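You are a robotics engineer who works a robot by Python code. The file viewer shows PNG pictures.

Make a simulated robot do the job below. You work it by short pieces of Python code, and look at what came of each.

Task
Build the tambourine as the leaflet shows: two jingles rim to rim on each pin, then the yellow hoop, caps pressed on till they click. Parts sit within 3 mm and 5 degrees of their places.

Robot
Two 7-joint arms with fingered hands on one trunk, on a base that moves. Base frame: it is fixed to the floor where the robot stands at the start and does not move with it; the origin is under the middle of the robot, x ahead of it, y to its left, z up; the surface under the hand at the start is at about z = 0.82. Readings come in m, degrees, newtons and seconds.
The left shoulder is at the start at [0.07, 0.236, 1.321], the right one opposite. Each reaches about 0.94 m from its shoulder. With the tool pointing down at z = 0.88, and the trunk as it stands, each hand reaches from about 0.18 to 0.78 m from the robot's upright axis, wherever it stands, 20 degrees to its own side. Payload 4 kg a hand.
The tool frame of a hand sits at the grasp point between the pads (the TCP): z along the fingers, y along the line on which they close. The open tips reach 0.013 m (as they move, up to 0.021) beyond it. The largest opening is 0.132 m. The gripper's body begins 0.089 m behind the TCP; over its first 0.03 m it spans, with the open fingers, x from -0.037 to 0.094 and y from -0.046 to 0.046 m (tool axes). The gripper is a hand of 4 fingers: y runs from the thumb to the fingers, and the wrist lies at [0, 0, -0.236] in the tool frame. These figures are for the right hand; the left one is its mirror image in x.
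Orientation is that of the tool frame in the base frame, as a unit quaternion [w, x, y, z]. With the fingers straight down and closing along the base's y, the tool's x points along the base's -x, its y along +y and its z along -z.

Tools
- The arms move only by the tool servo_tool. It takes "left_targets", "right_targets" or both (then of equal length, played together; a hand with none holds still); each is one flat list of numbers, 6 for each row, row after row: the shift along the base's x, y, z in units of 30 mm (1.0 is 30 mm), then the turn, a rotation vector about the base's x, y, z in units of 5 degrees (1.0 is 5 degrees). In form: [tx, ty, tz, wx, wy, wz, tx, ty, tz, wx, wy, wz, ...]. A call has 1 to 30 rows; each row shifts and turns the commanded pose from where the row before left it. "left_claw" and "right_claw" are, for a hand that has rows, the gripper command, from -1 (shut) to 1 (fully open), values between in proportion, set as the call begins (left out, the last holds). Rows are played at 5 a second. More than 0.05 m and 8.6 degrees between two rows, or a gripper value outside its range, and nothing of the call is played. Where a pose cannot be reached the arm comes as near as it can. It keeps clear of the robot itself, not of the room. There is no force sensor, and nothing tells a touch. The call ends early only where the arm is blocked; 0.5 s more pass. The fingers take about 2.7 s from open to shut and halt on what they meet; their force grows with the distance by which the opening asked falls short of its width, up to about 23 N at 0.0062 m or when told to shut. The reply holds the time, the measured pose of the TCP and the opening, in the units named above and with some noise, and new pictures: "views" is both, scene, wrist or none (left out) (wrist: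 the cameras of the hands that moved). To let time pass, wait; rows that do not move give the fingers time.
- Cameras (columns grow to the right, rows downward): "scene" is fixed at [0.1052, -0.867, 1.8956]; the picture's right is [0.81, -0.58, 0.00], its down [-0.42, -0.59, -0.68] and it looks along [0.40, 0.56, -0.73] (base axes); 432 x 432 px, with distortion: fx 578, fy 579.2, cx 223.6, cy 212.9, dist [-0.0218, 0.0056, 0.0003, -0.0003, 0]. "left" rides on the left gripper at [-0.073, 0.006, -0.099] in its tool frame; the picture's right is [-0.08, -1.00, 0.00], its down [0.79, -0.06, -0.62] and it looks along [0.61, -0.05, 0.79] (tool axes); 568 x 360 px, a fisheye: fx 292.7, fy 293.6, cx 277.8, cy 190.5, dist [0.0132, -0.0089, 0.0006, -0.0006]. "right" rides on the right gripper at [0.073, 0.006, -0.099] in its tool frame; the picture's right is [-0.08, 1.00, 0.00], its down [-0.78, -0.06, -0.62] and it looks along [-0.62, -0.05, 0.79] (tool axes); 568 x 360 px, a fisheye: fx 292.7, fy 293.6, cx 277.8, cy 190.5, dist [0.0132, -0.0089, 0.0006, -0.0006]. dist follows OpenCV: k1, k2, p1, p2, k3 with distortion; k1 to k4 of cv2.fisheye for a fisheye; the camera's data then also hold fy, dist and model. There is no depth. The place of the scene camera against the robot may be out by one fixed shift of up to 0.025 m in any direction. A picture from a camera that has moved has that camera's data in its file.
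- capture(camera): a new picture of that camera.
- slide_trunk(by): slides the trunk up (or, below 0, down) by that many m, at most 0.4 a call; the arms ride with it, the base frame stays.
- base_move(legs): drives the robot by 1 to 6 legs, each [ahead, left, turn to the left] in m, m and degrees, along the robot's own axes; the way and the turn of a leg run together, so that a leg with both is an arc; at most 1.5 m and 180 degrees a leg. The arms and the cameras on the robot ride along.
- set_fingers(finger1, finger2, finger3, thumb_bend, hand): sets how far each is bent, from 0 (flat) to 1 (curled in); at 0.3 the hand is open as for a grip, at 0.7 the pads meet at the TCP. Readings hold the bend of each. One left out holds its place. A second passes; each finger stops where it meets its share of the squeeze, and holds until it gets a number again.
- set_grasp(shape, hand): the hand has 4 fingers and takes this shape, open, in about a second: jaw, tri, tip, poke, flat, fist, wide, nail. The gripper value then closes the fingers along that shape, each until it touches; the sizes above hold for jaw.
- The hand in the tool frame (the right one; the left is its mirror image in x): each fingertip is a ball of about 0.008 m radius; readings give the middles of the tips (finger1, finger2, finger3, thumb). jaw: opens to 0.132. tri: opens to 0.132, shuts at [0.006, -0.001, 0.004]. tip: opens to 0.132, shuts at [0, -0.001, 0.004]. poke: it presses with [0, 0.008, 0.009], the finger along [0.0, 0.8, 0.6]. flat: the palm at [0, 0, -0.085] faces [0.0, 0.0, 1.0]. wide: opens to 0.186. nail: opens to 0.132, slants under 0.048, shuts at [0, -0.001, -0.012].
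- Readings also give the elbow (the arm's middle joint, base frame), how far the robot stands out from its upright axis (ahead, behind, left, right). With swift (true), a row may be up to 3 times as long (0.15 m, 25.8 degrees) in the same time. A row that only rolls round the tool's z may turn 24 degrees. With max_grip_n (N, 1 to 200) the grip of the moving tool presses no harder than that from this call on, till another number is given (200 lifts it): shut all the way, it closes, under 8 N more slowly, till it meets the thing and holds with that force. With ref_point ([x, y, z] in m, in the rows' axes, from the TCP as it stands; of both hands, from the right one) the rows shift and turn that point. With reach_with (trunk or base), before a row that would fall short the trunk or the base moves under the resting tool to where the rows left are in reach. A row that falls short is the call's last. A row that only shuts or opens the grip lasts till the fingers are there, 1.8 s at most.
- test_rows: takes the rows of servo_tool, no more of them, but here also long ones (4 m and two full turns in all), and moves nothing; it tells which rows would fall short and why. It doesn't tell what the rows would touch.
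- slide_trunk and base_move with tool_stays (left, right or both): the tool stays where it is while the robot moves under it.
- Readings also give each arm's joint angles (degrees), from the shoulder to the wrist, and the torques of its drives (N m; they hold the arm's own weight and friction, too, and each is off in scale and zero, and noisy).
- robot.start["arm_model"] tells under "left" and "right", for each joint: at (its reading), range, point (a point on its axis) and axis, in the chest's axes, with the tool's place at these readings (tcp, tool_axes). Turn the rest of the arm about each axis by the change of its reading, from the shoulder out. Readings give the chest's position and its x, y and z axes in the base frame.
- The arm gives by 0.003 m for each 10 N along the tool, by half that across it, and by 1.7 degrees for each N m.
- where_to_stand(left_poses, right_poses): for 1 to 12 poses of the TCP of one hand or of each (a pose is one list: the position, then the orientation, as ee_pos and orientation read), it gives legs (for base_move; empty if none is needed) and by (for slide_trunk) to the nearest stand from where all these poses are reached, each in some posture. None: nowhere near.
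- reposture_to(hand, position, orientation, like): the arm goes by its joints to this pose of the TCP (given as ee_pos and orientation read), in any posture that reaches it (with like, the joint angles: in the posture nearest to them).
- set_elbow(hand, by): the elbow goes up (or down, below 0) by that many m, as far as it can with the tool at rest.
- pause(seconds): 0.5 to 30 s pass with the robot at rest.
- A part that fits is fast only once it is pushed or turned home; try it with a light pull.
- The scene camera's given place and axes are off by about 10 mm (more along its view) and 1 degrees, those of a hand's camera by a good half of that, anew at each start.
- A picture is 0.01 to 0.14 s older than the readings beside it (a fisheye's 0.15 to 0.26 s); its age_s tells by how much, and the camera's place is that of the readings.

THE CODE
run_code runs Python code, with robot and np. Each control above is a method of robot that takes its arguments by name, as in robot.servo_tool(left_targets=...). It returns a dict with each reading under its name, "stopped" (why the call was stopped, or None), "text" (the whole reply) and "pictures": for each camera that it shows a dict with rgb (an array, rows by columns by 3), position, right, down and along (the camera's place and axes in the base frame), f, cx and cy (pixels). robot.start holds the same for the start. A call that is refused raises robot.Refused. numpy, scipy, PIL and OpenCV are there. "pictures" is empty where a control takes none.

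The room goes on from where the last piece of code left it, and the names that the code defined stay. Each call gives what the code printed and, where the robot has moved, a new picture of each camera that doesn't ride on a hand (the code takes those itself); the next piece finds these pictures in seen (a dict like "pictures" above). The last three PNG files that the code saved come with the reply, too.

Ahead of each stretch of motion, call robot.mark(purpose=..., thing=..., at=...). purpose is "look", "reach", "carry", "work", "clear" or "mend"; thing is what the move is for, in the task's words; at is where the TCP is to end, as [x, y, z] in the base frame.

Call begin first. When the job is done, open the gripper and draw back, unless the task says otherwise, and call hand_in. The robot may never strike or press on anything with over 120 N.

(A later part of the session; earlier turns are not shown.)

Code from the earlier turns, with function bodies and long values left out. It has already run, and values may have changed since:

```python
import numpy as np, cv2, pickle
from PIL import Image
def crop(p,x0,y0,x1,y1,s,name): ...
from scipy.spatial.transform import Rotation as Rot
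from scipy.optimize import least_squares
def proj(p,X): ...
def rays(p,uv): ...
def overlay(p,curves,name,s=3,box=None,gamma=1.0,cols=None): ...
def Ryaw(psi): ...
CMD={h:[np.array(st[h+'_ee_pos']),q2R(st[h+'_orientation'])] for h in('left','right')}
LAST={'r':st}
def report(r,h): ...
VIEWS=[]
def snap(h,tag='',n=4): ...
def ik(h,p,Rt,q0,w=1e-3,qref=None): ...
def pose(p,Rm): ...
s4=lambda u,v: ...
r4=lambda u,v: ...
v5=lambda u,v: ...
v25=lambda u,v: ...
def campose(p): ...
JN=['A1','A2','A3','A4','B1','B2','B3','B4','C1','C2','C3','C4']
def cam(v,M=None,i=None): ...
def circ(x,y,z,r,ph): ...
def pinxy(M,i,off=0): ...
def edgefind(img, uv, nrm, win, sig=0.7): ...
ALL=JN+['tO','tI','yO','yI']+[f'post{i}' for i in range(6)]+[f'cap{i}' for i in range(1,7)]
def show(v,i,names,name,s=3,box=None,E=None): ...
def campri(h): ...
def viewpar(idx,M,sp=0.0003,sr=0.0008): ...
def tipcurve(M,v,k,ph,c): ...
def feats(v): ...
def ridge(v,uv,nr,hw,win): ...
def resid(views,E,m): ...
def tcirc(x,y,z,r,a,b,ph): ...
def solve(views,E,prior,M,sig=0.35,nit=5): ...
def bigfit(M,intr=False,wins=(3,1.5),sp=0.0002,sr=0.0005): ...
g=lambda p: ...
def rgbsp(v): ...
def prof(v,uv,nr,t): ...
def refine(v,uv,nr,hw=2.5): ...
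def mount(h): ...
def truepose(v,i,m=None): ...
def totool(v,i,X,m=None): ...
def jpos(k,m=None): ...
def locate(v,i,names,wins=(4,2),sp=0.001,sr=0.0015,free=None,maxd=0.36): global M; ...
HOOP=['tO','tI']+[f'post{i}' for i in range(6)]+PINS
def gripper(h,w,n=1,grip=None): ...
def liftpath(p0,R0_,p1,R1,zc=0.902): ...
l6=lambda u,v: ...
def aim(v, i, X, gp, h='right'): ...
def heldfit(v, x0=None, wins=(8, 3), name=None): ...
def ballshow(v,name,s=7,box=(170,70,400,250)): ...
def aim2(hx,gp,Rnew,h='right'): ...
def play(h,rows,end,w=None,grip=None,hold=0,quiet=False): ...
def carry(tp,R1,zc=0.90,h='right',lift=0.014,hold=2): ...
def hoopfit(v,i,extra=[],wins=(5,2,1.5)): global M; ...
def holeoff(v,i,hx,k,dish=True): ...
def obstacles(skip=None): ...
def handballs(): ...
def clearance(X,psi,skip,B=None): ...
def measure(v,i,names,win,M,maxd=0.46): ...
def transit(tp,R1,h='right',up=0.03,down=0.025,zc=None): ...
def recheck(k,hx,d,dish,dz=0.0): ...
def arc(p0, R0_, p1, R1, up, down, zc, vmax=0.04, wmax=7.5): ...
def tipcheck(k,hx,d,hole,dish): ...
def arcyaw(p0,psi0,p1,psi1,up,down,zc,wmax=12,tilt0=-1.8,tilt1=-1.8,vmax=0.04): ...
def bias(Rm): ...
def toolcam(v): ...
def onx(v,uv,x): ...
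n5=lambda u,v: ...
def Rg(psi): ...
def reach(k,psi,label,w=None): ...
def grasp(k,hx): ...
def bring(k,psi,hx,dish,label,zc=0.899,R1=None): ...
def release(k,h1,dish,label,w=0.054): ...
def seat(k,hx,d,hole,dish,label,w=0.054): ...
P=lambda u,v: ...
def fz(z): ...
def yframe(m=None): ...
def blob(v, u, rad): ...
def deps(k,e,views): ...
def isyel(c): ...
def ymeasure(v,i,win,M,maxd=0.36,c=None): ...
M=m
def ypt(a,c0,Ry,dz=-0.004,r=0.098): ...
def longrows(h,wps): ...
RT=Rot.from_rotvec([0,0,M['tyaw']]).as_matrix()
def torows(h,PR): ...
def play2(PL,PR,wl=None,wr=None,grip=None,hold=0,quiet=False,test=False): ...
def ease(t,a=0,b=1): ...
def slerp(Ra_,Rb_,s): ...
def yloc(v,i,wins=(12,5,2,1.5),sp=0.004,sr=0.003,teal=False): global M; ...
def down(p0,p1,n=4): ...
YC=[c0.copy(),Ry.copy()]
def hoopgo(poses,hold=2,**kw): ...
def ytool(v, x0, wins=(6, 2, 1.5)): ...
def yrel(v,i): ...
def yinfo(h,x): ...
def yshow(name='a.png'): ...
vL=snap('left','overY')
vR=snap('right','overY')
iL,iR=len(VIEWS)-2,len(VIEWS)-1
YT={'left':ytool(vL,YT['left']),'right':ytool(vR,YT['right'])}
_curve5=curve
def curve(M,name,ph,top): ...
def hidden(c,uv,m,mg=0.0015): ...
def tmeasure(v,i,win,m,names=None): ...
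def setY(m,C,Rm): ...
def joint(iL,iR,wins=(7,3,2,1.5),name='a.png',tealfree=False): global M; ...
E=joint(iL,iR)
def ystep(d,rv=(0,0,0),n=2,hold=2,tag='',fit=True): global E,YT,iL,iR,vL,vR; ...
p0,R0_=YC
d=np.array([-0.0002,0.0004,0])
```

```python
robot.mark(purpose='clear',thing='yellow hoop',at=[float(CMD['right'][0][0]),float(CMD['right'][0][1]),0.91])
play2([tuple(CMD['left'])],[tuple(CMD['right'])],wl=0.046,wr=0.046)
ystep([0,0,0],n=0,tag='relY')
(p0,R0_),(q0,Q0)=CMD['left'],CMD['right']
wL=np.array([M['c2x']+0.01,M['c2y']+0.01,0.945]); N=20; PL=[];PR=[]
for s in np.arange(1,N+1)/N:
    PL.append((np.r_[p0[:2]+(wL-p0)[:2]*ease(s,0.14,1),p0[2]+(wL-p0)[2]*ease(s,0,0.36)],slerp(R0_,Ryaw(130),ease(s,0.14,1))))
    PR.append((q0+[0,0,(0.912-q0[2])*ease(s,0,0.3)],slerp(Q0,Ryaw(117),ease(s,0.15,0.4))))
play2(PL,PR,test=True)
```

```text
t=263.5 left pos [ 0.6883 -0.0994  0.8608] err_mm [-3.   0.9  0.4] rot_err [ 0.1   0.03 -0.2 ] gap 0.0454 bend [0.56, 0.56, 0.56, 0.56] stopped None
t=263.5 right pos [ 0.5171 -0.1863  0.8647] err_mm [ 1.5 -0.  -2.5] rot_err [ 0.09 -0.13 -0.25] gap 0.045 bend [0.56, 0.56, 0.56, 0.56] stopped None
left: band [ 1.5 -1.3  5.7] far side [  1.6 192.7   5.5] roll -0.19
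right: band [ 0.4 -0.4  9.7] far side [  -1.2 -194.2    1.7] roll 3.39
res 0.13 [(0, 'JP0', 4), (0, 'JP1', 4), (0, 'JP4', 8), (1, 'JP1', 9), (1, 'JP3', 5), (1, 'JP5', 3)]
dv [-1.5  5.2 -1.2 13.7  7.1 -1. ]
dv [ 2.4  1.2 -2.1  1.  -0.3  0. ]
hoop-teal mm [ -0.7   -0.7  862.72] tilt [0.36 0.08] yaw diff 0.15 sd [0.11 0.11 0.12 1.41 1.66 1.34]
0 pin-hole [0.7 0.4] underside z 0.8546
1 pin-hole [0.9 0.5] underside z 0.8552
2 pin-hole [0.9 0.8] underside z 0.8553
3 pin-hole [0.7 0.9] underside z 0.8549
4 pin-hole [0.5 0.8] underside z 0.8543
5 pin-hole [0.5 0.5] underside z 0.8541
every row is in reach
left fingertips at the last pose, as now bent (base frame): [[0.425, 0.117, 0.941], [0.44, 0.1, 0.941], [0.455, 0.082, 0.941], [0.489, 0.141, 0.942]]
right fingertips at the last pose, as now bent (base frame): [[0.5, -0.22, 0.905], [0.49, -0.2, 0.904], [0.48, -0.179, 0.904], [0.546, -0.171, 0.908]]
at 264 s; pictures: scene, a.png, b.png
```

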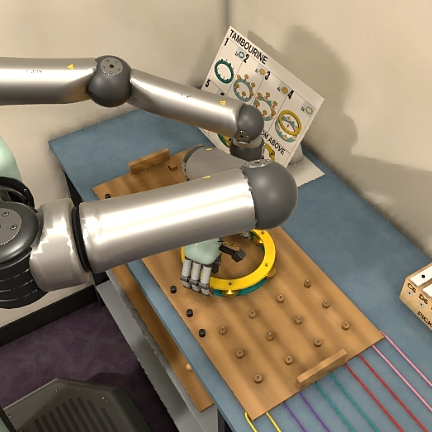

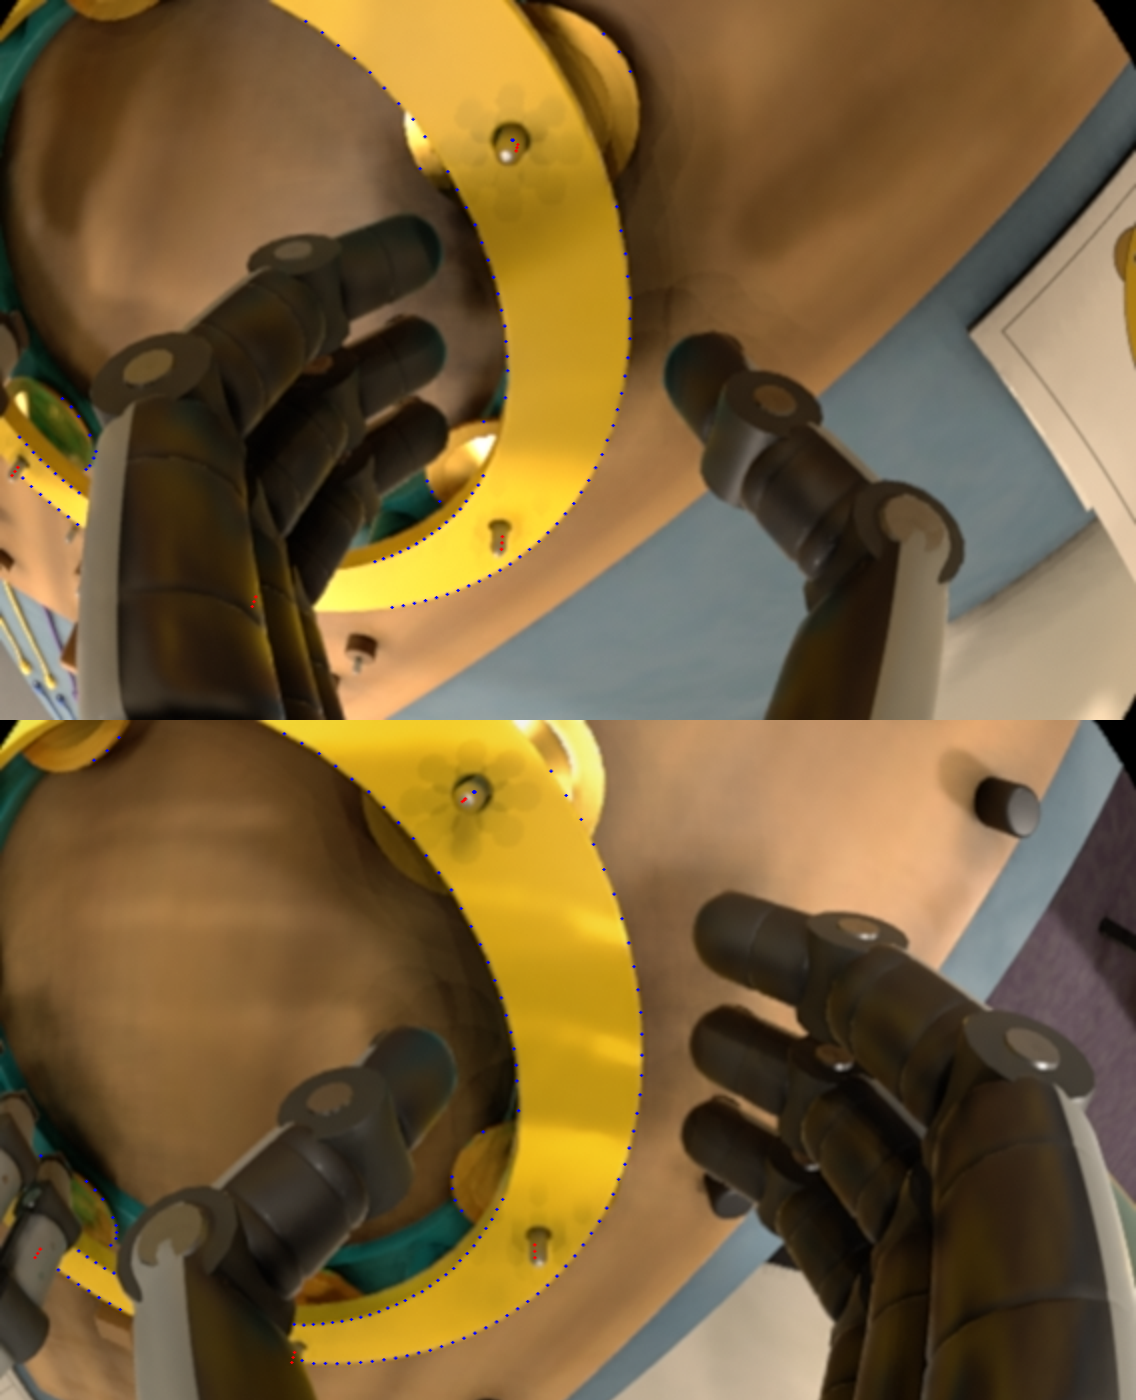

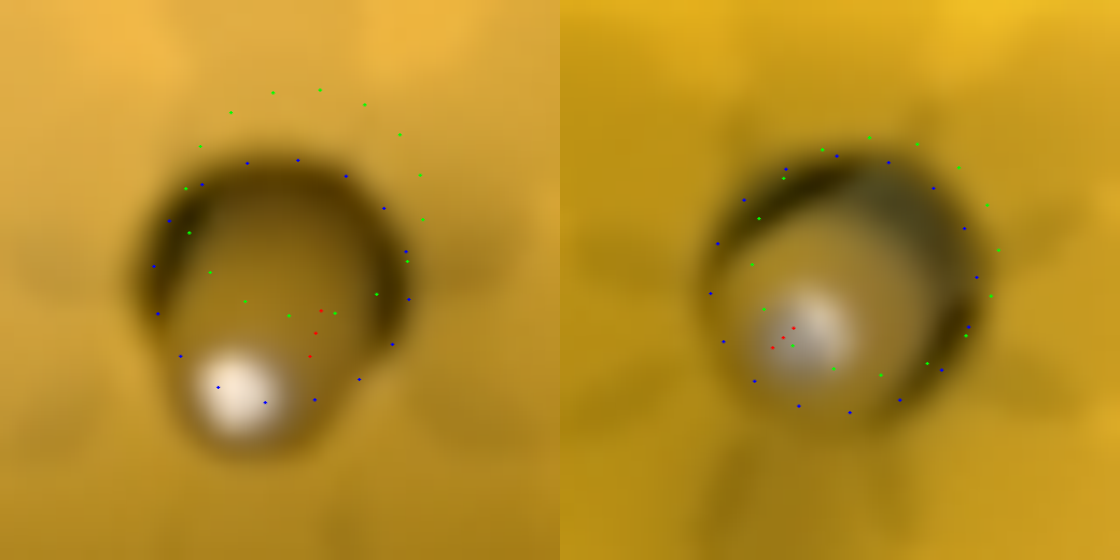

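```python
play2(PL,PR,hold=1)
robot.mark(purpose='reach',thing='cap 1',at=[float(M['c5x']),float(M['c5y']),0.845])
LAST['r']=robot.set_grasp(shape='tip',hand='right')
vL=snap('left','waitC'); vR=snap('right','upY'); iL,iR=len(VIEWS)-2,len(VIEWS)-1
setY(M,np.array([M['tx'],M['ty'],0.8618]),RT)
a=np.vstack([show(vL,iL,ALL[12:],None,s=2),show(vR,iR,ALL[12:],None,s=2)]); Image.fromarray(a[:1400]).save('a.png')
```

```text
t=268.6 left pos [0.4626 0.1192 0.9463] err_mm [-3.7  0.6  1.3] rot_err [-0.06  0.15 -0.31] gap 0.0454 bend [0.56, 0.56, 0.56, 0.56] stopped None
t=268.6 right pos [ 0.5174 -0.1863  0.9096] err_mm [ 1.8 -0.  -2.4] rot_err [-0.06 -0.1   0.07] gap 0.045 bend [0.56, 0.56, 0.56, 0.56] stopped None
at 270 s; pictures: scene, a.png
```

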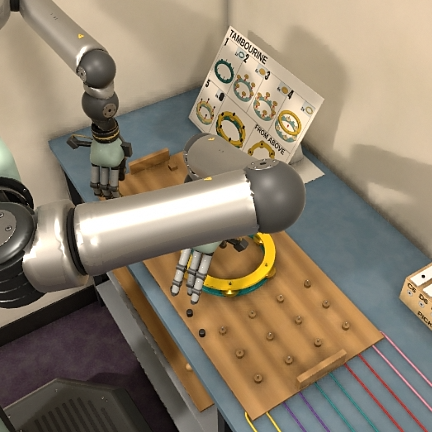

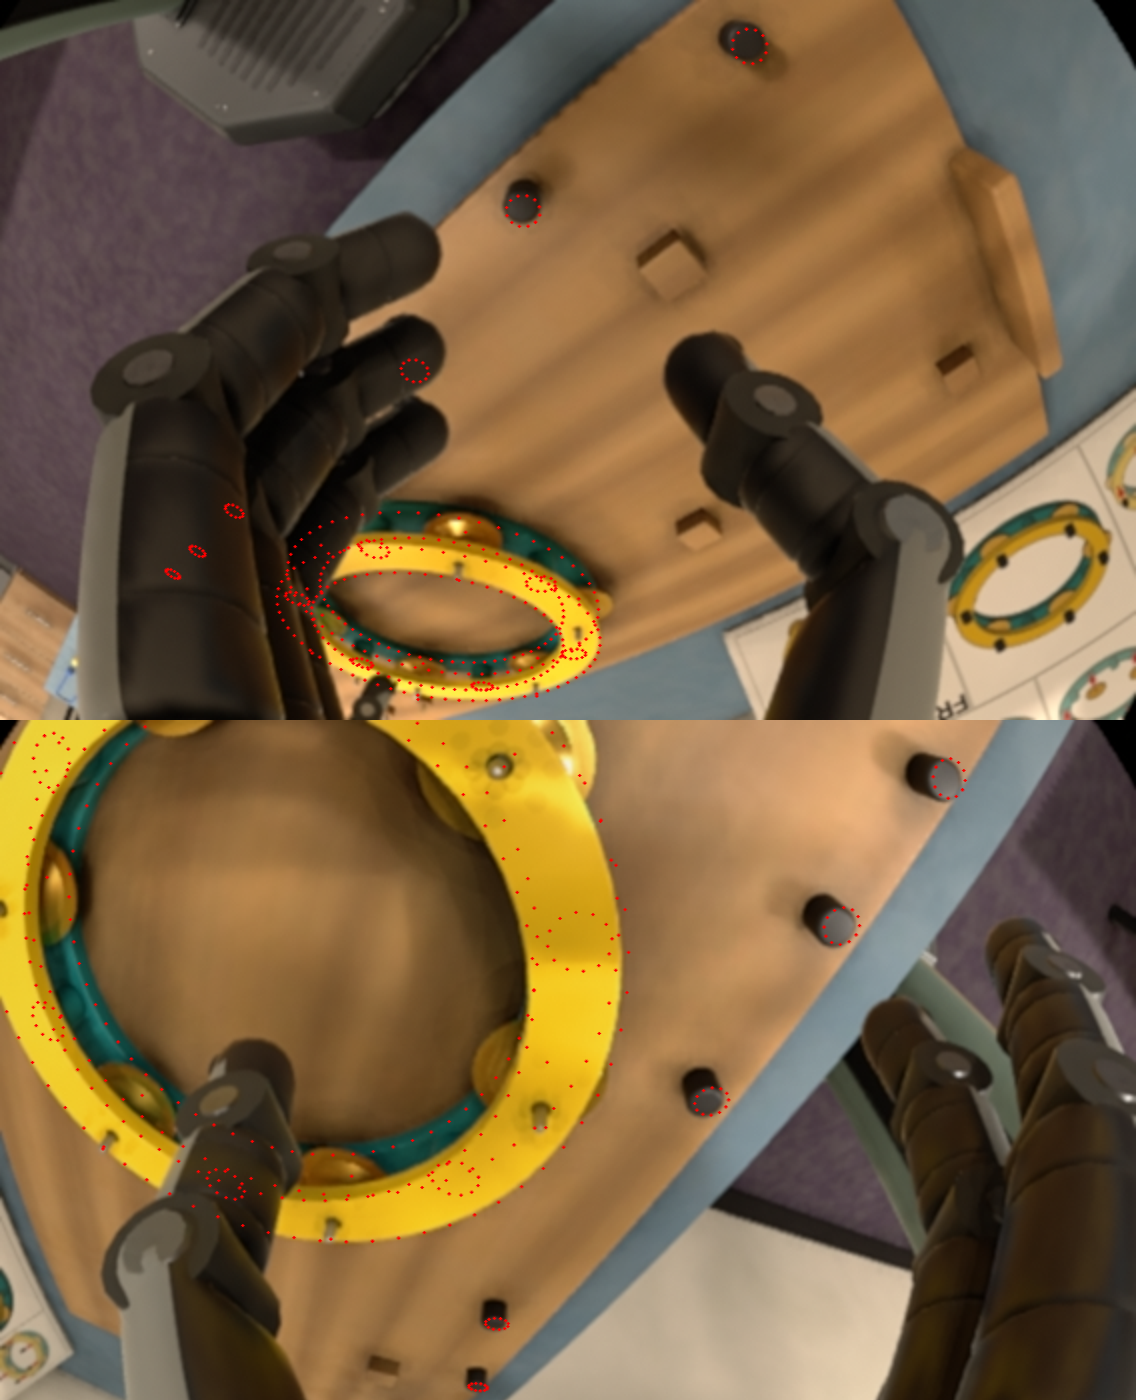

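```python
def zoom(v,X,i,hw=24,s=9,g=0.6):
    u=proj(cam(v,M,i),X)[0].round(); return overlay(v,[],None,s=s,box=(u[0]-hw,u[1]-hw,u[0]+hw,u[1]+hw),gamma=g)
cx=lambda k:[M[f'c{k}x'],M[f'c{k}y'],0.835]
r1=[zoom(VIEWS[94],cx(5),94),zoom(VIEWS[88],cx(5),88),zoom(vR,cx(5),iR),zoom(vR,cx(4),iR)]
print([(i,v['tag']) for i,v in enumerate(VIEWS) if i>105])
r2=[zoom(vL,cx(2),iL),zoom(vL,cx(1),iL),zoom(VIEWS[iR-2],[*pinxy(M,3),0.866],iR-2,g=0.9),zoom(vR,[*pinxy(M,3),0.866],iR,g=0.9)]
Image.fromarray(np.vstack([np.hstack(r1),np.hstack(r2)])).resize((1600,800)).save('a.png')
crop(VIEWS[iL-14 if VIEWS[iL-14]['tag']=='hoverY' else 108],400,90,568,350,5,'b.png')
```

```text
[(106, 'rel_p5'), (107, 'wait2'), (108, 'hoverY'), (109, 'hoverY'), (110, 'atY'), (111, 'atY'), (112, 'gripY'), (113, 'gripY'), (114, 'liftY'), (115, 'liftY'), (116, 'overY'), (117, 'overY'), (118, 'tipY'), (119, 'tipY'), (120, 'seatY'), (121, 'seatY'), (122, 'relY'), (123, 'relY'), (124, 'waitC'), (125, 'upY')]
at 270 s; pictures: a.png, b.png
```

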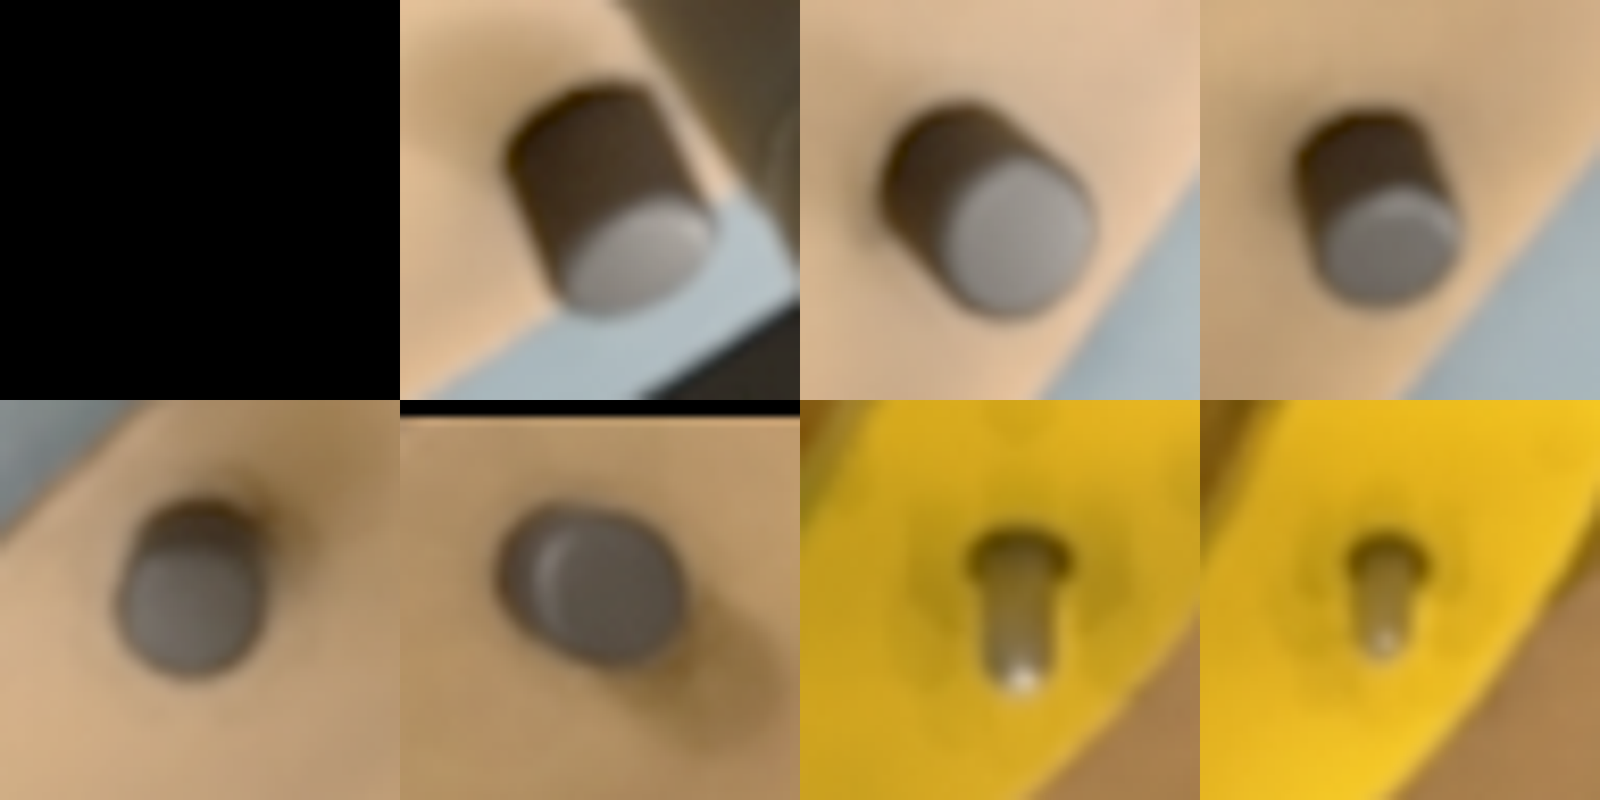

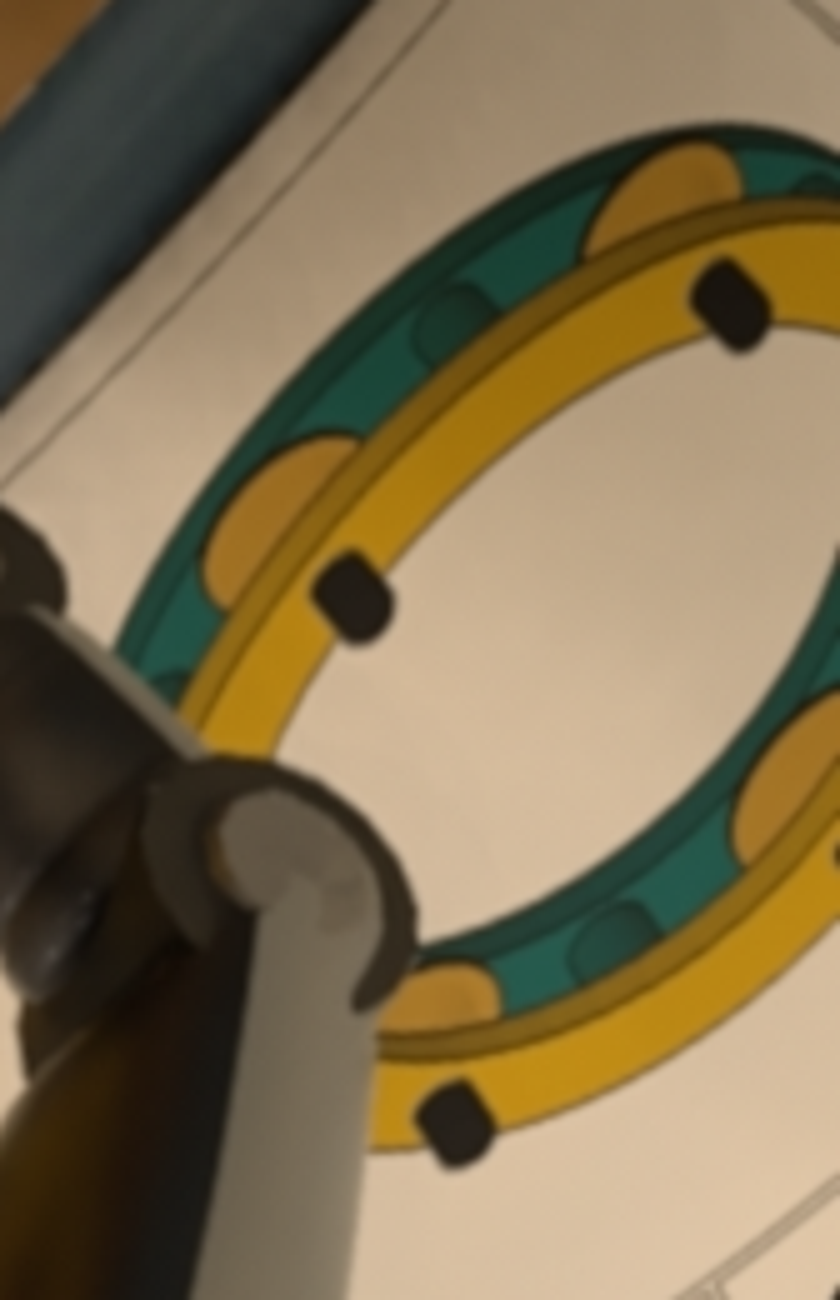

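```python
PH=np.arange(64)*2*np.pi/64
CAP=dict(r=0.006,h=0.013,f=0.001)
def cappts(b,Rm,cp=None):
    cp=CAP if cp is None else cp; r,h,f=cp['r'],cp['h'],cp['f']
    pr=[(r,0),(r,h-f),(r-0.29*f,h-0.29*f),(r-f,h)]
    return np.vstack([np.array(b)+np.c_[q*np.cos(PH),q*np.sin(PH),np.full(64,z)]@Rm.T for q,z in pr])
def hullpts(uv,n=48):
    H=cv2.convexHull(uv.astype(np.float32))[:,0].astype(float); H=np.vstack([H,H[:1]]); s=np.r_[0,np.cumsum(np.linalg.norm(np.diff(H,axis=0),axis=1))]
    g=lambda t:np.c_[np.interp(t%s[-1],s,H[:,0]),np.interp(t%s[-1],s,H[:,1])]
    t=np.arange(n)*s[-1]/n; P_=g(t); tg=g(t+0.6)-g(t-0.6); nr=np.c_[tg[:,1],-tg[:,0]]; nr/=np.linalg.norm(nr,axis=1)[:,None]
    nr*=np.sign((nr*(P_-P_.mean(0))).sum(1))[:,None]; return P_,nr
def capedges(v,c,X,win,n=48):
    P_,nr=hullpts(proj(c,X),n); a=v['rgb'].astype(float); f=v.setdefault('FC',-(a[...,0]*0.6+a[...,1]*0.4))
    d,g=edgefind(f,P_,nr,win); u=P_+d[:,None]*nr; d2,k,ci,co=refine(v,u,nr,hw=2.2); u=u+d2[:,None]*nr
    k&=(g>6)&(co.max(1)>ci.max(1)+22)&(co.max(1)-co.min(1)>25)&(ci.max(1)-ci.min(1)<45)&(u[:,1]>4)&(u[:,1]<355)&(u[:,0]>4)&(u[:,0]<563)
    return u[k],nr[k]
def sres(c,X,u,nr): return (proj(c,X)@nr.T).max(0)-(u*nr).sum(1)
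# assembly: both hoops level, from the right camera's views after the release
m=dict(M); idx=[121,123,125]
for win in(5,2,1.5):
    E=[]
    for i in idx: E+=[e for e in ymeasure(VIEWS[i],i,win,m) if e[1][1]!='H']+tmeasure(VIEWS[i],i,min(win,3),m)
    pr=viewpar(idx,m,0.0015,0.002); pr.update(yx=(M['tx'],0.0007),yy=(M['ty'],0.0007),yz=(0.8617,0.0005))
    m,sd,e=solve(VIEWS,E,pr,m)
print(e,{k:round(m[k],4) for k in('yx','yy','yz','tx','ty')},[(x[0],x[1],len(x[2])) for x in E])
for i in idx: print(i,np.round(np.array([m[f'v{i}_{k}'] for k in range(6)])*1000,1))
M=m
# caps
obs=[(k,i) for k in(4,5,6) for i in(83,85,86,87,88,91,92,93,94,117,119,121,125) ]
cp=dict(CAP); pos={k:np.array([M[f'c{k}x'],M[f'c{k}y']]) for k in(4,5,6)}; off={}
for win in(4,2,1.5):
    D=[]
    for k,i in obs:
        v=VIEWS[i]; c=cam(v,M,i); o=off.get((k,i),np.zeros(2)); b=np.r_[pos[k]+o,M['zb']]; u0=proj(c,b)[0]
        if not(25<u0[0]<540 and 20<u0[1]<330) or np.linalg.norm(b-c['position'])>0.2: continue
        u,nr=capedges(v,c,cappts(b,np.eye(3),cp),win)
        if len(u)>30: D.append((k,i,c,u,nr))
    def f(x):
        q=dict(r=x[0],h=x[1],f=x[2]); return np.concatenate([sres(c,cappts([*x[3+2*j:5+2*j],M['zb']],np.eye(3),q),u,nr)/0.25 for j,(k,i,c,u,nr) in enumerate(D)]+[[(x[2]-0.001)/0.0005]])
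    x0=np.r_[cp['r'],cp['h'],cp['f'],np.ravel([pos[k]+off.get((k,i),0) for k,i,*_ in D])]
    o=least_squares(f,x0,loss='cauchy',f_scale=1.5,x_scale=1e-3); cp=dict(r=o.x[0],h=o.x[1],f=o.x[2])
    for j,(k,i,*_) in enumerate(D): off[(k,i)]=o.x[3+2*j:5+2*j]-pos[k]
print(cp,np.median(np.abs(o.fun))*0.25)
for k,i,c,u,nr in D: print(k,i,len(u),np.round(pos[k]+off[(k,i)],4))
```

```text
0.15260701762655265 {'yx': np.float64(0.6041), 'yy': np.float64(-0.1431), 'yz': np.float64(0.8624), 'tx': np.float64(0.6044), 'ty': np.float64(-0.143)} [(121, 'yO', 55), (121, 'yI', 56), (121, 'JP1', 6), (121, 'JP5', 3), (121, 'tI', 5), (123, 'yO', 58), (123, 'yI', 55), (123, 'JP1', 7), (123, 'JP2', 3), (123, 'JP3', 7), (123, 'JP5', 3), (125, 'yO', 69), (125, 'yI', 87), (125, 'JP0', 12), (125, 'JP1', 15), (125, 'JP2', 9), (125, 'JP3', 12), (125, 'JP4', 4), (125, 'tI', 16)]
121 [ 1.7  1.5 -1.6  3.5  1.5  1. ]
123 [ 1.8  1.8 -1.6  5.7  0.9 -0.2]
125 [ 1.7  0.5 -2.2  2.1  2.5 -0.5]
{'r': np.float64(0.006830089635873901), 'h': np.float64(0.01189571594168995), 'f': np.float64(0.0003030851426426291)} 0.11964319655467648
4 91 48 [ 0.4489 -0.1473]
4 92 48 [ 0.449  -0.1473]
4 93 42 [ 0.4488 -0.147 ]
4 94 44 [ 0.4487 -0.147 ]
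5 88 32 [ 0.4444 -0.2218]
5 125 48 [ 0.4429 -0.2221]
6 117 40 [ 0.4365 -0.2805]
6 119 38 [ 0.4369 -0.281 ]
6 121 36 [ 0.4362 -0.2811]
at 270 s; pictures: none, as the robot has not moved
```

```python
CAP=dict(r=0.0068,h=0.012,f=0.0005)
M['c4x'],M['c4y']=0.4488,-0.1472; M['c5x'],M['c5y']=0.4438,-0.222; M['c6x'],M['c6y']=0.4368,-0.2808; M['cr']=0.0066; M['cz']=0.841
def pinpts(x,y,zt,r=0.002):
    pr=[(r,0.8605)]+[(r*np.cos(a),zt-r+r*np.sin(a)) for a in np.radians([0,25,50,75,89])]
    return np.vstack([circ(x,y,z,q,PH[::2]) for q,z in pr])
def pinfit(v,i,k,zt=None,name=None,zlo=0.8645):
    c=cam(v,M,i); x=np.r_[pinxy(M,k),zt or 0.871,0.0021]; a=v['rgb'].astype(float); f_=v.setdefault('FP',-(a[...,0]-a[...,2]))
    for win in(3,1.5):
        P_,nr=hullpts(proj(c,pinpts(*x)),40); ax=proj(c,[[*x[:2],zlo],[*x[:2],0.871]]); e=ax[1]-ax[0]
        keep=(P_-ax[0])@e>0; P_,nr=P_[keep],nr[keep]
        d,g=edgefind(f_,P_,nr,win); u=P_+d[:,None]*nr; co=prof(v,u,nr,np.array([2.5]))[:,0]; ok=(g>8)&isyel(co)
        if ok.sum()<6: return None
        o=least_squares(lambda x:np.r_[sres(c,pinpts(*x),u[ok],nr[ok])/0.3,(x[:2]-pinxy(M,k))/(0.002 if zt else 0.0003),(x[2]-(zt or 0.871))/(0.00005 if zt else 0.003),(x[3]-0.0021)/0.0004],x,loss='cauchy',f_scale=1.5,x_scale=1e-3); x=o.x
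    if name: u0=proj(c,[*x[:2],0.866])[0].round(); overlay(v,[hullpts(proj(c,pinpts(*x)),40)[0],u[ok]],name,s=14,box=(u0[0]-18,u0[1]-18,u0[0]+18,u0[1]+18),cols=[(255,0,0),(0,0,255)])
    return x,ok.sum()
for i,k in((121,3),(123,3),(125,3),(125,2),(125,1),(120,0),(122,0)):
    q=pinfit(VIEWS[i],i,k,name='a.png' if i==123 else None)
    if q: print(i,k,np.round((q[0][:2]-pinxy(M,k))*1000,2),np.round(q[0][2:],4),q[1])
def Rc(psi): return Ryaw(psi)@Rot.from_euler('x',-2.3,degrees=True).as_matrix()
CAPS={k:'board' for k in range(1,7)}; CAPPED=[]
def capballs(g=0.028):
    B=[]; s=g/2
    def seg(a,b,r,n=6): B.extend([np.r_[np.array(a)+(np.array(b)-a)*t,r] for t in np.linspace(0,1,n)])
    seg([0,-s-0.010,0.004],[0,-s-0.028,-0.016],0.010); seg([0,-s-0.028,-0.016],[0,-s-0.046,-0.043],0.012)
    seg([0,s+0.008,0.005],[0,s+0.026,-0.006],0.008); seg([0,s+0.026,-0.006],[0,s+0.046,-0.033],0.010)
    for q in(-1,1): seg([q*0.023,0.088,-0.001],[q*0.023,0.082,-0.035],0.008); seg([q*0.023,0.102,-0.011],[q*0.023,0.088,-0.001],0.008,3)
    return np.array(B)
def capclear(tcp,psi,skip,onpin=None):
    B=capballs(); X=tcp+B[:,:3]@Rc(psi).T; out=[]
    def cyl(x,y,r,zt,nm):
        dr=np.maximum(np.hypot(X[:,0]-x,X[:,1]-y)-r,0); dz=np.maximum(X[:,2]-zt,0); out.append(((np.hypot(dr,dz)-B[:,3]).min(),nm))
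    if onpin is None:
        rr=np.hypot(X[:,0]-M['tx'],X[:,1]-M['ty']); out.append(((np.hypot(np.maximum(np.abs(rr-0.098)-0.012,0),np.maximum(X[:,2]-0.8622,0))-B[:,3]).min(),'hoop'))
    for k in range(6):
        if k!=onpin: cyl(*pinxy(M,k),0.007,0.875,f'pin{k}'); cyl(*pinxy(M,k),0.022,0.847,f'j{k}')
    for k in CAPS:
        if k!=skip and CAPS[k]=='board': cyl(M[f'c{k}x'],M[f'c{k}y'],0.007,0.841,f'cap{k}')
    for k in JN: cyl(M[k+'x'],M[k+'y'],0.007,0.85,k)
    for x,y in((0.517,0.129),(0.659,0.039),(0.667,0.208)): cyl(x,y,0.012,0.842,'block')
    d,n=min(out); return round(d*1000,1),n
for k in(5,6,4,3,2,1): print(k,[(p,)+capclear(np.array([M[f'c{k}x'],M[f'c{k}y'],0.8435]),p,k) for p in range(0,190,15)])
```

```text
121 3 [-0.4  -0.09] [0.8717 0.0021] 22
123 3 [-0.33 -0.08] [0.8717 0.0021] 23
125 3 [-0.32 -0.07] [0.8714 0.0021] 22
125 2 [-0.36  0.01] [0.8704 0.0022] 17
125 1 [-0.47  0.14] [0.8694 0.0022] 14
120 0 [-0.69 -0.1 ] [0.8714 0.002 ] 22
122 0 [-0.69 -0.11] [0.8719 0.0019] 23
5 [(0, np.float64(7.9), 'cap6'), (15, np.float64(4.2), 'cap4'), (30, np.float64(17.7), 'cap4'), (45, np.float64(28.0), 'A1'), (60, np.float64(35.0), 'hoop'), (75, np.float64(22.8), 'hoop'), (90, np.float64(13.4), 'hoop'), (105, np.float64(8.0), 'hoop'), (120, np.float64(6.9), 'hoop'), (135, np.float64(10.2), 'hoop'), (150, np.float64(12.9), 'cap6'), (165, np.float64(7.0), 'cap6'), (180, np.float64(-0.2), 'A1')]
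6 [(0, np.float64(6.7), 'cap5'), (15, np.float64(12.2), 'cap5'), (30, np.float64(9.0), 'A1'), (45, np.float64(-0.5), 'A1'), (60, np.float64(-6.3), 'A1'), (75, np.float64(-5.2), 'A1'), (90, np.float64(2.5), 'A1'), (105, np.float64(12.2), 'A1'), (120, np.float64(20.2), 'A1'), (135, np.float64(22.2), 'cap5'), (150, np.float64(13.5), 'cap5'), (165, np.float64(8.1), 'cap5'), (180, np.float64(-0.0), 'B1')]
4 [(0, np.float64(18.6), 'cap5'), (15, np.float64(22.6), 'cap5'), (30, np.float64(17.6), 'hoop'), (45, np.float64(5.6), 'hoop'), (60, np.float64(-3.5), 'hoop'), (75, np.float64(-9.8), 'hoop'), (90, np.float64(-11.1), 'hoop'), (105, np.float64(-12.0), 'pin3'), (120, np.float64(-5.0), 'hoop'), (135, np.float64(3.4), 'hoop'), (150, np.float64(9.4), 'cap5'), (165, np.float64(3.9), 'cap5'), (180, np.float64(8.8), 'cap5')]
3 [(0, np.float64(-0.8), 'cap2'), (15, np.float64(2.7), 'cap2'), (30, np.float64(-0.5), 'cap2'), (45, np.float64(18.0), 'cap2'), (60, np.float64(39.7), 'j2'), (75, np.float64(46.4), 'j2'), (90, np.float64(56.6), 'j2'), (105, np.float64(67.9), 'j2'), (120, np.float64(62.0), 'block'), (135, np.float64(52.7), 'block'), (150, np.float64(44.3), 'cap2'), (165, np.float64(32.7), 'hoop'), (180, np.float64(9.8), 'hoop')]
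2 [(0, np.float64(3.4), 'cap1'), (15, np.float64(1.2), 'cap1'), (30, np.float64(21.7), 'cap1'), (45, np.float64(35.4), 'block'), (60, np.float64(27.3), 'block'), (75, np.float64(17.6), 'block'), (90, np.float64(10.0), 'block'), (105, np.float64(6.5), 'block'), (120, np.float64(7.8), 'block'), (135, np.float64(13.6), 'block'), (150, np.float64(22.6), 'block'), (165, np.float64(3.4), 'cap3'), (180, np.float64(-0.8), 'cap3')]
1 [(0, np.float64(37.8), 'cap2'), (15, np.float64(31.7), 'block'), (30, np.float64(28.0), 'block'), (45, np.float64(29.6), 'block'), (60, np.float64(36.0), 'block'), (75, np.float64(45.2), 'block'), (90, np.float64(55.6), 'block'), (105, np.float64(65.8), 'block'), (120, np.float64(49.4), 'cap2'), (135, np.float64(26.2), 'cap2'), (150, np.float64(4.2), 'cap2'), (165, np.float64(0.6), 'cap2'), (180, np.float64(3.4), 'cap2')]
at 270 s; pictures: a.png
```

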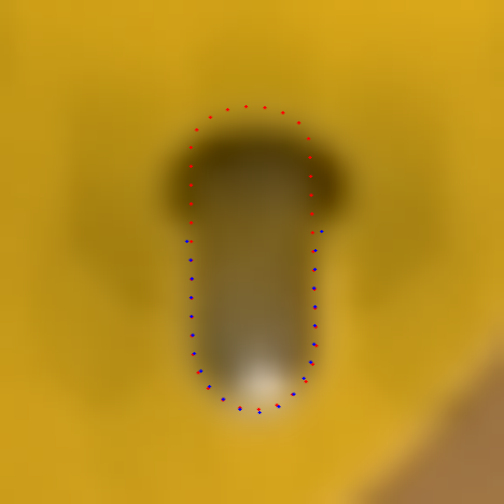

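```python
M['tx']=0.6040; ZT=0.8715; ZY=0.8622
def vfit(v,i,wins=(6,2,1.5),sp=0.002,sr=0.002,mu=None):
    global M
    for win in wins:
        pr=viewpar([i],M,sp,sr)
        if mu is not None:
            for k in range(6): pr[f'v{i}_{k}']=(mu[k],pr[f'v{i}_{k}'][1])
        E=[e for e in ymeasure(v,i,win,M) if e[1][1]!='H']
        if win<3: E+=tmeasure(v,i,win,M)
        if not E: print('no hoop in view'); return E
        M,sd,e=solve(VIEWS,E,pr,M)
    t,Rt=truepose(v,i)
    print('view',i,v['tag'],'n',sum(len(x[2]) for x in E),'res',round(e,2),'dv',np.round(np.array([M[f'v{i}_{k}'] for k in range(6)])*1000,1),'true-cmd',np.round((t-v['cmd'][0])*1000,1),'z',round(t[2],4))
    return E
def capshow(v,c,X,u,name,s=14,hw=36,extra=[]):
    uv=proj(c,X); u0=uv.mean(0).round()
    return overlay(v,[hullpts(uv,48)[0],u]+extra,name,s=s,box=(u0[0]-hw,u0[1]-hw,u0[0]+hw,u0[1]+hw),gamma=0.6,cols=[(255,0,0),(0,0,255)]+[(0,255,0)]*len(extra))
def capboard(v,i,k,wins=(8,3,1.5),name='a.png',freez=False):
    c=cam(v,M,i); x=np.array([M[f'c{k}x'],M[f'c{k}y'],M['zb']])
    for win in wins:
        u,nr=capedges(v,c,cappts(x,np.eye(3)),win); assert len(u)>8,len(u)
        o=least_squares(lambda x:np.r_[sres(c,cappts(x,np.eye(3)),u,nr)/0.3,(x[2]-M['zb'])/(0.01 if freez else 0.0001)],x,loss='cauchy',f_scale=1.5,x_scale=1e-3); x=o.x
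    print('cap',k,np.round(x,4),'n',len(u),'res',round(np.median(np.abs(o.fun))*0.3,2),'foot in tool',np.round(totool(v,i,x)*1000,2))
    if name: capshow(v,c,cappts(x,np.eye(3)),u,name)
    return x
GC={'right':np.array([0,-0.0012,0.0]),'left':np.array([0,0.0001,0.0])}
def travel(h,p1,R1,N,zc=None,lat=(0,0.85),upf=0.3,dn=0.55,w=None,grip=None,hold=1):
    p0,R0_=CMD[h]; P_=[]; zc=p0[2] if zc is None else zc
    for s in np.arange(1,N+1)/N:
        P_.append((np.r_[p0[:2]+(p1-p0)[:2]*ease(s,*lat),p0[2]+(zc-p0[2])*ease(s,0,upf)+(p1[2]-zc)*ease(s,dn,1)],slerp(R0_,R1,ease(s,*lat))))
    return play2(P_ if h=='left' else None,P_ if h=='right' else None,wl=w,wr=w,grip=grip,hold=hold)
R1=Rc(125); X=np.array([M['c6x'],M['c6y'],0.839]); tp=X-R1@(GC['right']+[0,0,0.0045])-bias(R1)*[1,1,0]
robot.mark(purpose='reach',thing='cap 1',at=[float(x) for x in tp])
travel('right',tp+[0,0,0.02],R1,15,w=0.028,grip=3,hold=2)
v=snap('right','hoverc6'); i=len(VIEWS)-1; E=vfit(v,i); x=capboard(v,i,6); show(v,i,ALL[12:],'b.png',s=2,E=E); print(v['tips'])
```

```text
t=273.4 right pos [ 0.4376 -0.281   0.861 ] err_mm [ 3.3 -0.3 -2.5] rot_err [ 0.17  0.13 -0.29] gap 0.0284 bend [0.02, 0.62, 0.02, 0.61] stopped None
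view 126 hoverc6 n 111 res 0.17 dv [ 1.4  0.6 -2.3  1.   1.1 -1.9] true-cmd [ 2.9 -1.5  0.3] z 0.8639
cap 6 [ 0.4387 -0.28    0.8305] n 48 res 0.08 foot in tool [-0.93 -3.72 33.25]
[[ 0.0224  0.1013 -0.0102]
 [ 0.0011  0.0223  0.0054]
 [-0.0234  0.1028 -0.0123]
 [ 0.0002 -0.024   0.0021]]
at 273 s; pictures: scene, a.png, b.png
```

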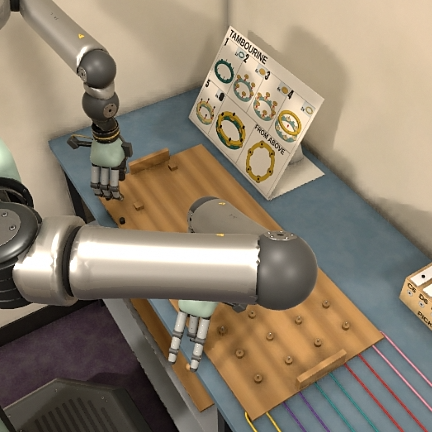

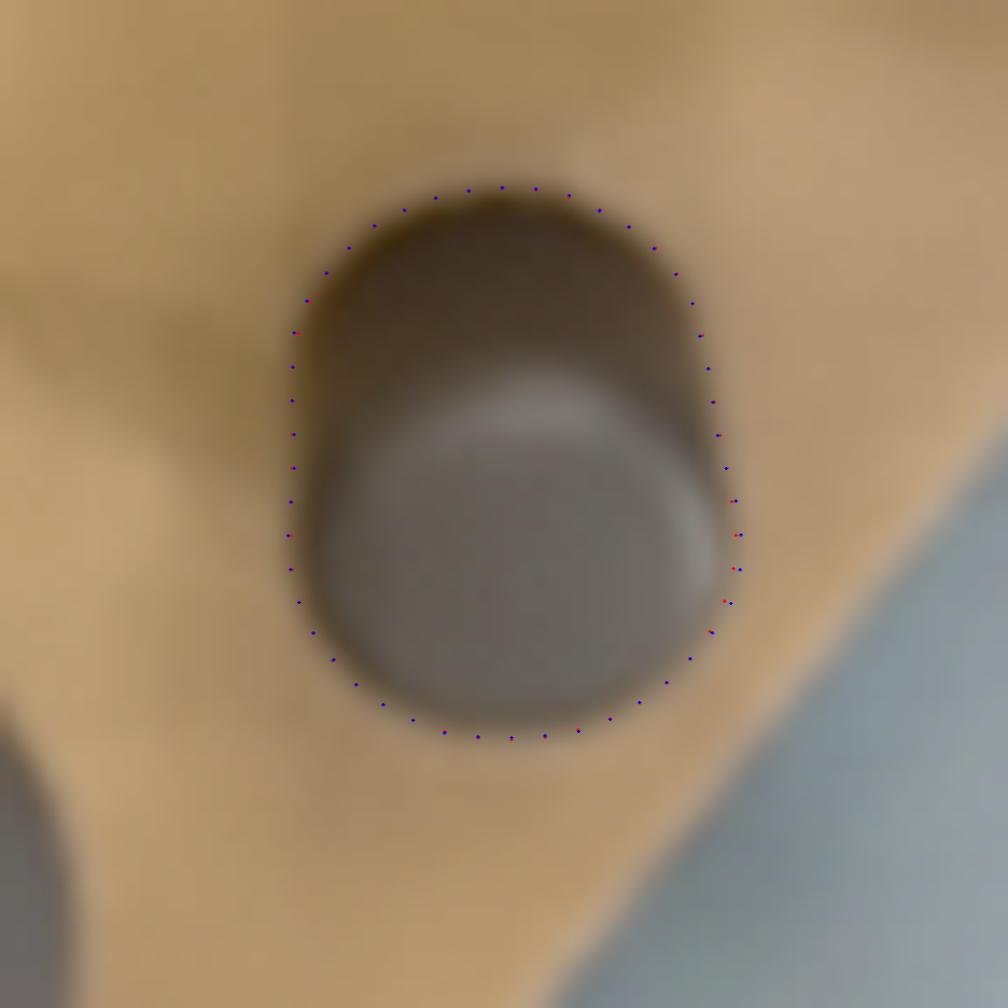

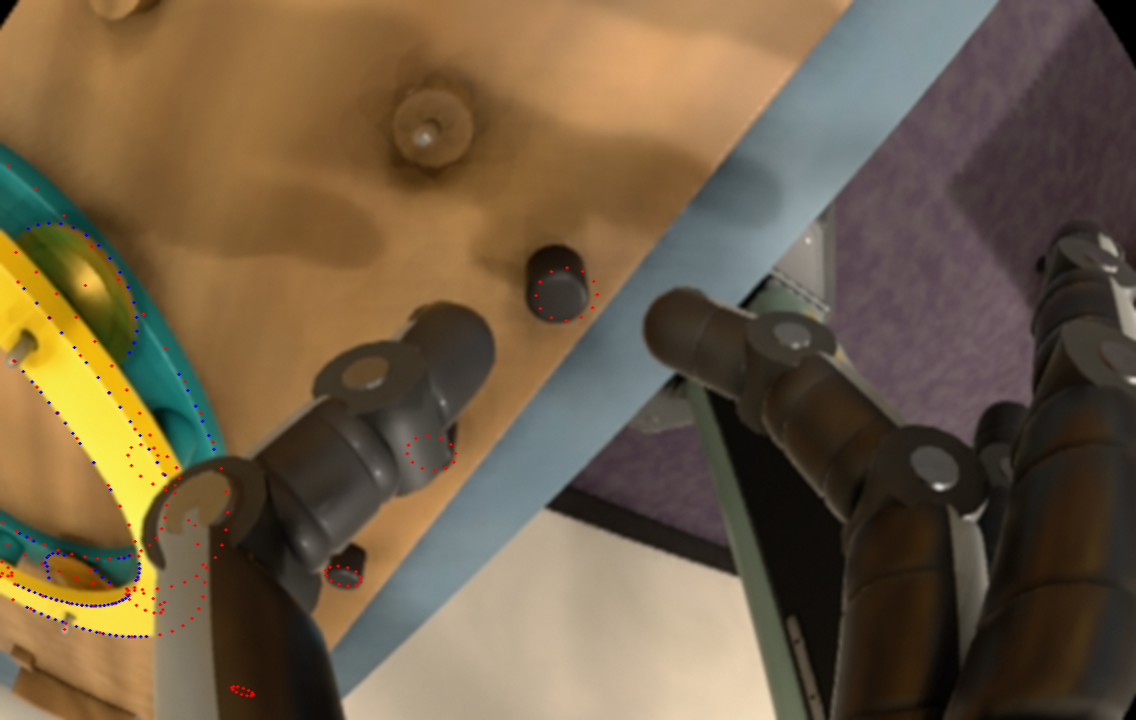

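```python
def capboard(v,i,k,wins=(8,3,1.5),name='a.png'):
    c=cam(v,M,i); x=np.array([M[f'c{k}x'],M[f'c{k}y'],CAP['r']]); g=lambda x:cappts([*x[:2],M['zb']],np.eye(3),dict(CAP,r=x[2]))
    for win in wins:
        u,nr=capedges(v,c,g(x),win); assert len(u)>8,len(u)
        o=least_squares(lambda x:np.r_[sres(c,g(x),u,nr)/0.3,(x[2]-CAP['r'])/0.0001],x,loss='cauchy',f_scale=1.5,x_scale=1e-3); x=o.x
    b=np.r_[x[:2],M['zb']]
    print('cap',k,np.round(x,4),'n',len(u),'res',round(np.median(np.abs(o.fun))*0.3,2),'foot in tool',np.round(totool(v,i,b)*1000,2),'neck',np.round(totool(v,i,b+[0,0,0.0102])*1000,2))
    if name: capshow(v,c,g(x),u,name)
    M[f'c{k}x'],M[f'c{k}y']=x[:2]
    return b
CAP['r']=0.00687
b=capboard(v,i,6)
def capaim(v,i,b,zt=0.8437):
    h=v['hand']; t,Rt=truepose(v,i); n=totool(v,i,b+[0,0,0.0102]); want=b+[0,0,0.0102]-Rt@(GC[h]+[0,0,0.0045]); d=want-t; d[2]=zt-t[2]; return d
d=capaim(v,i,b); print(d)
p0=CMD['right'][0]; p1=p0+d
play2(None,[(p,CMD['right'][1]) for p in down(p0,p1)],hold=2)
v=snap('right','atc6'); i=len(VIEWS)-1; E=vfit(v,i); b=capboard(v,i,6); print(v['tips']); ballshow(v,'b.png',s=8,box=(200,100,370,230)); print(capaim(v,i,b))
```

```text
cap 6 [ 0.4382 -0.2793  0.0069] n 48 res 0.09 foot in tool [-1.78 -3.79 34.77] neck [-1.81 -3.4  24.58]
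[ 0.0001  0.0024 -0.0202]
t=274.9 right pos [ 0.4365 -0.2765  0.844 ] err_mm [2.  1.8 0.6] rot_err [ 0.42 -0.13 -0.19] gap 0.0284 bend [0.02, 0.62, 0.01, 0.61] stopped None
view 127 atc6 n 88 res 0.15 dv [ 1.5  0.8 -2.3  2.9  2.4 -1.8] true-cmd [2.9 0.  2.6] z 0.8459
cap 6 [ 0.4383 -0.2792  0.007 ] n 48 res 0.1 foot in tool [ 1.28 -0.83 16.94] neck [ 1.25 -0.49  6.75]
[[ 0.0224  0.1013 -0.0102]
 [ 0.0011  0.0223  0.0054]
 [-0.0234  0.1028 -0.0123]
 [ 0.0003 -0.0229  0.0022]]
[ 0.0001 -0.0015 -0.0022]
at 275 s; pictures: scene, a.png, b.png
```

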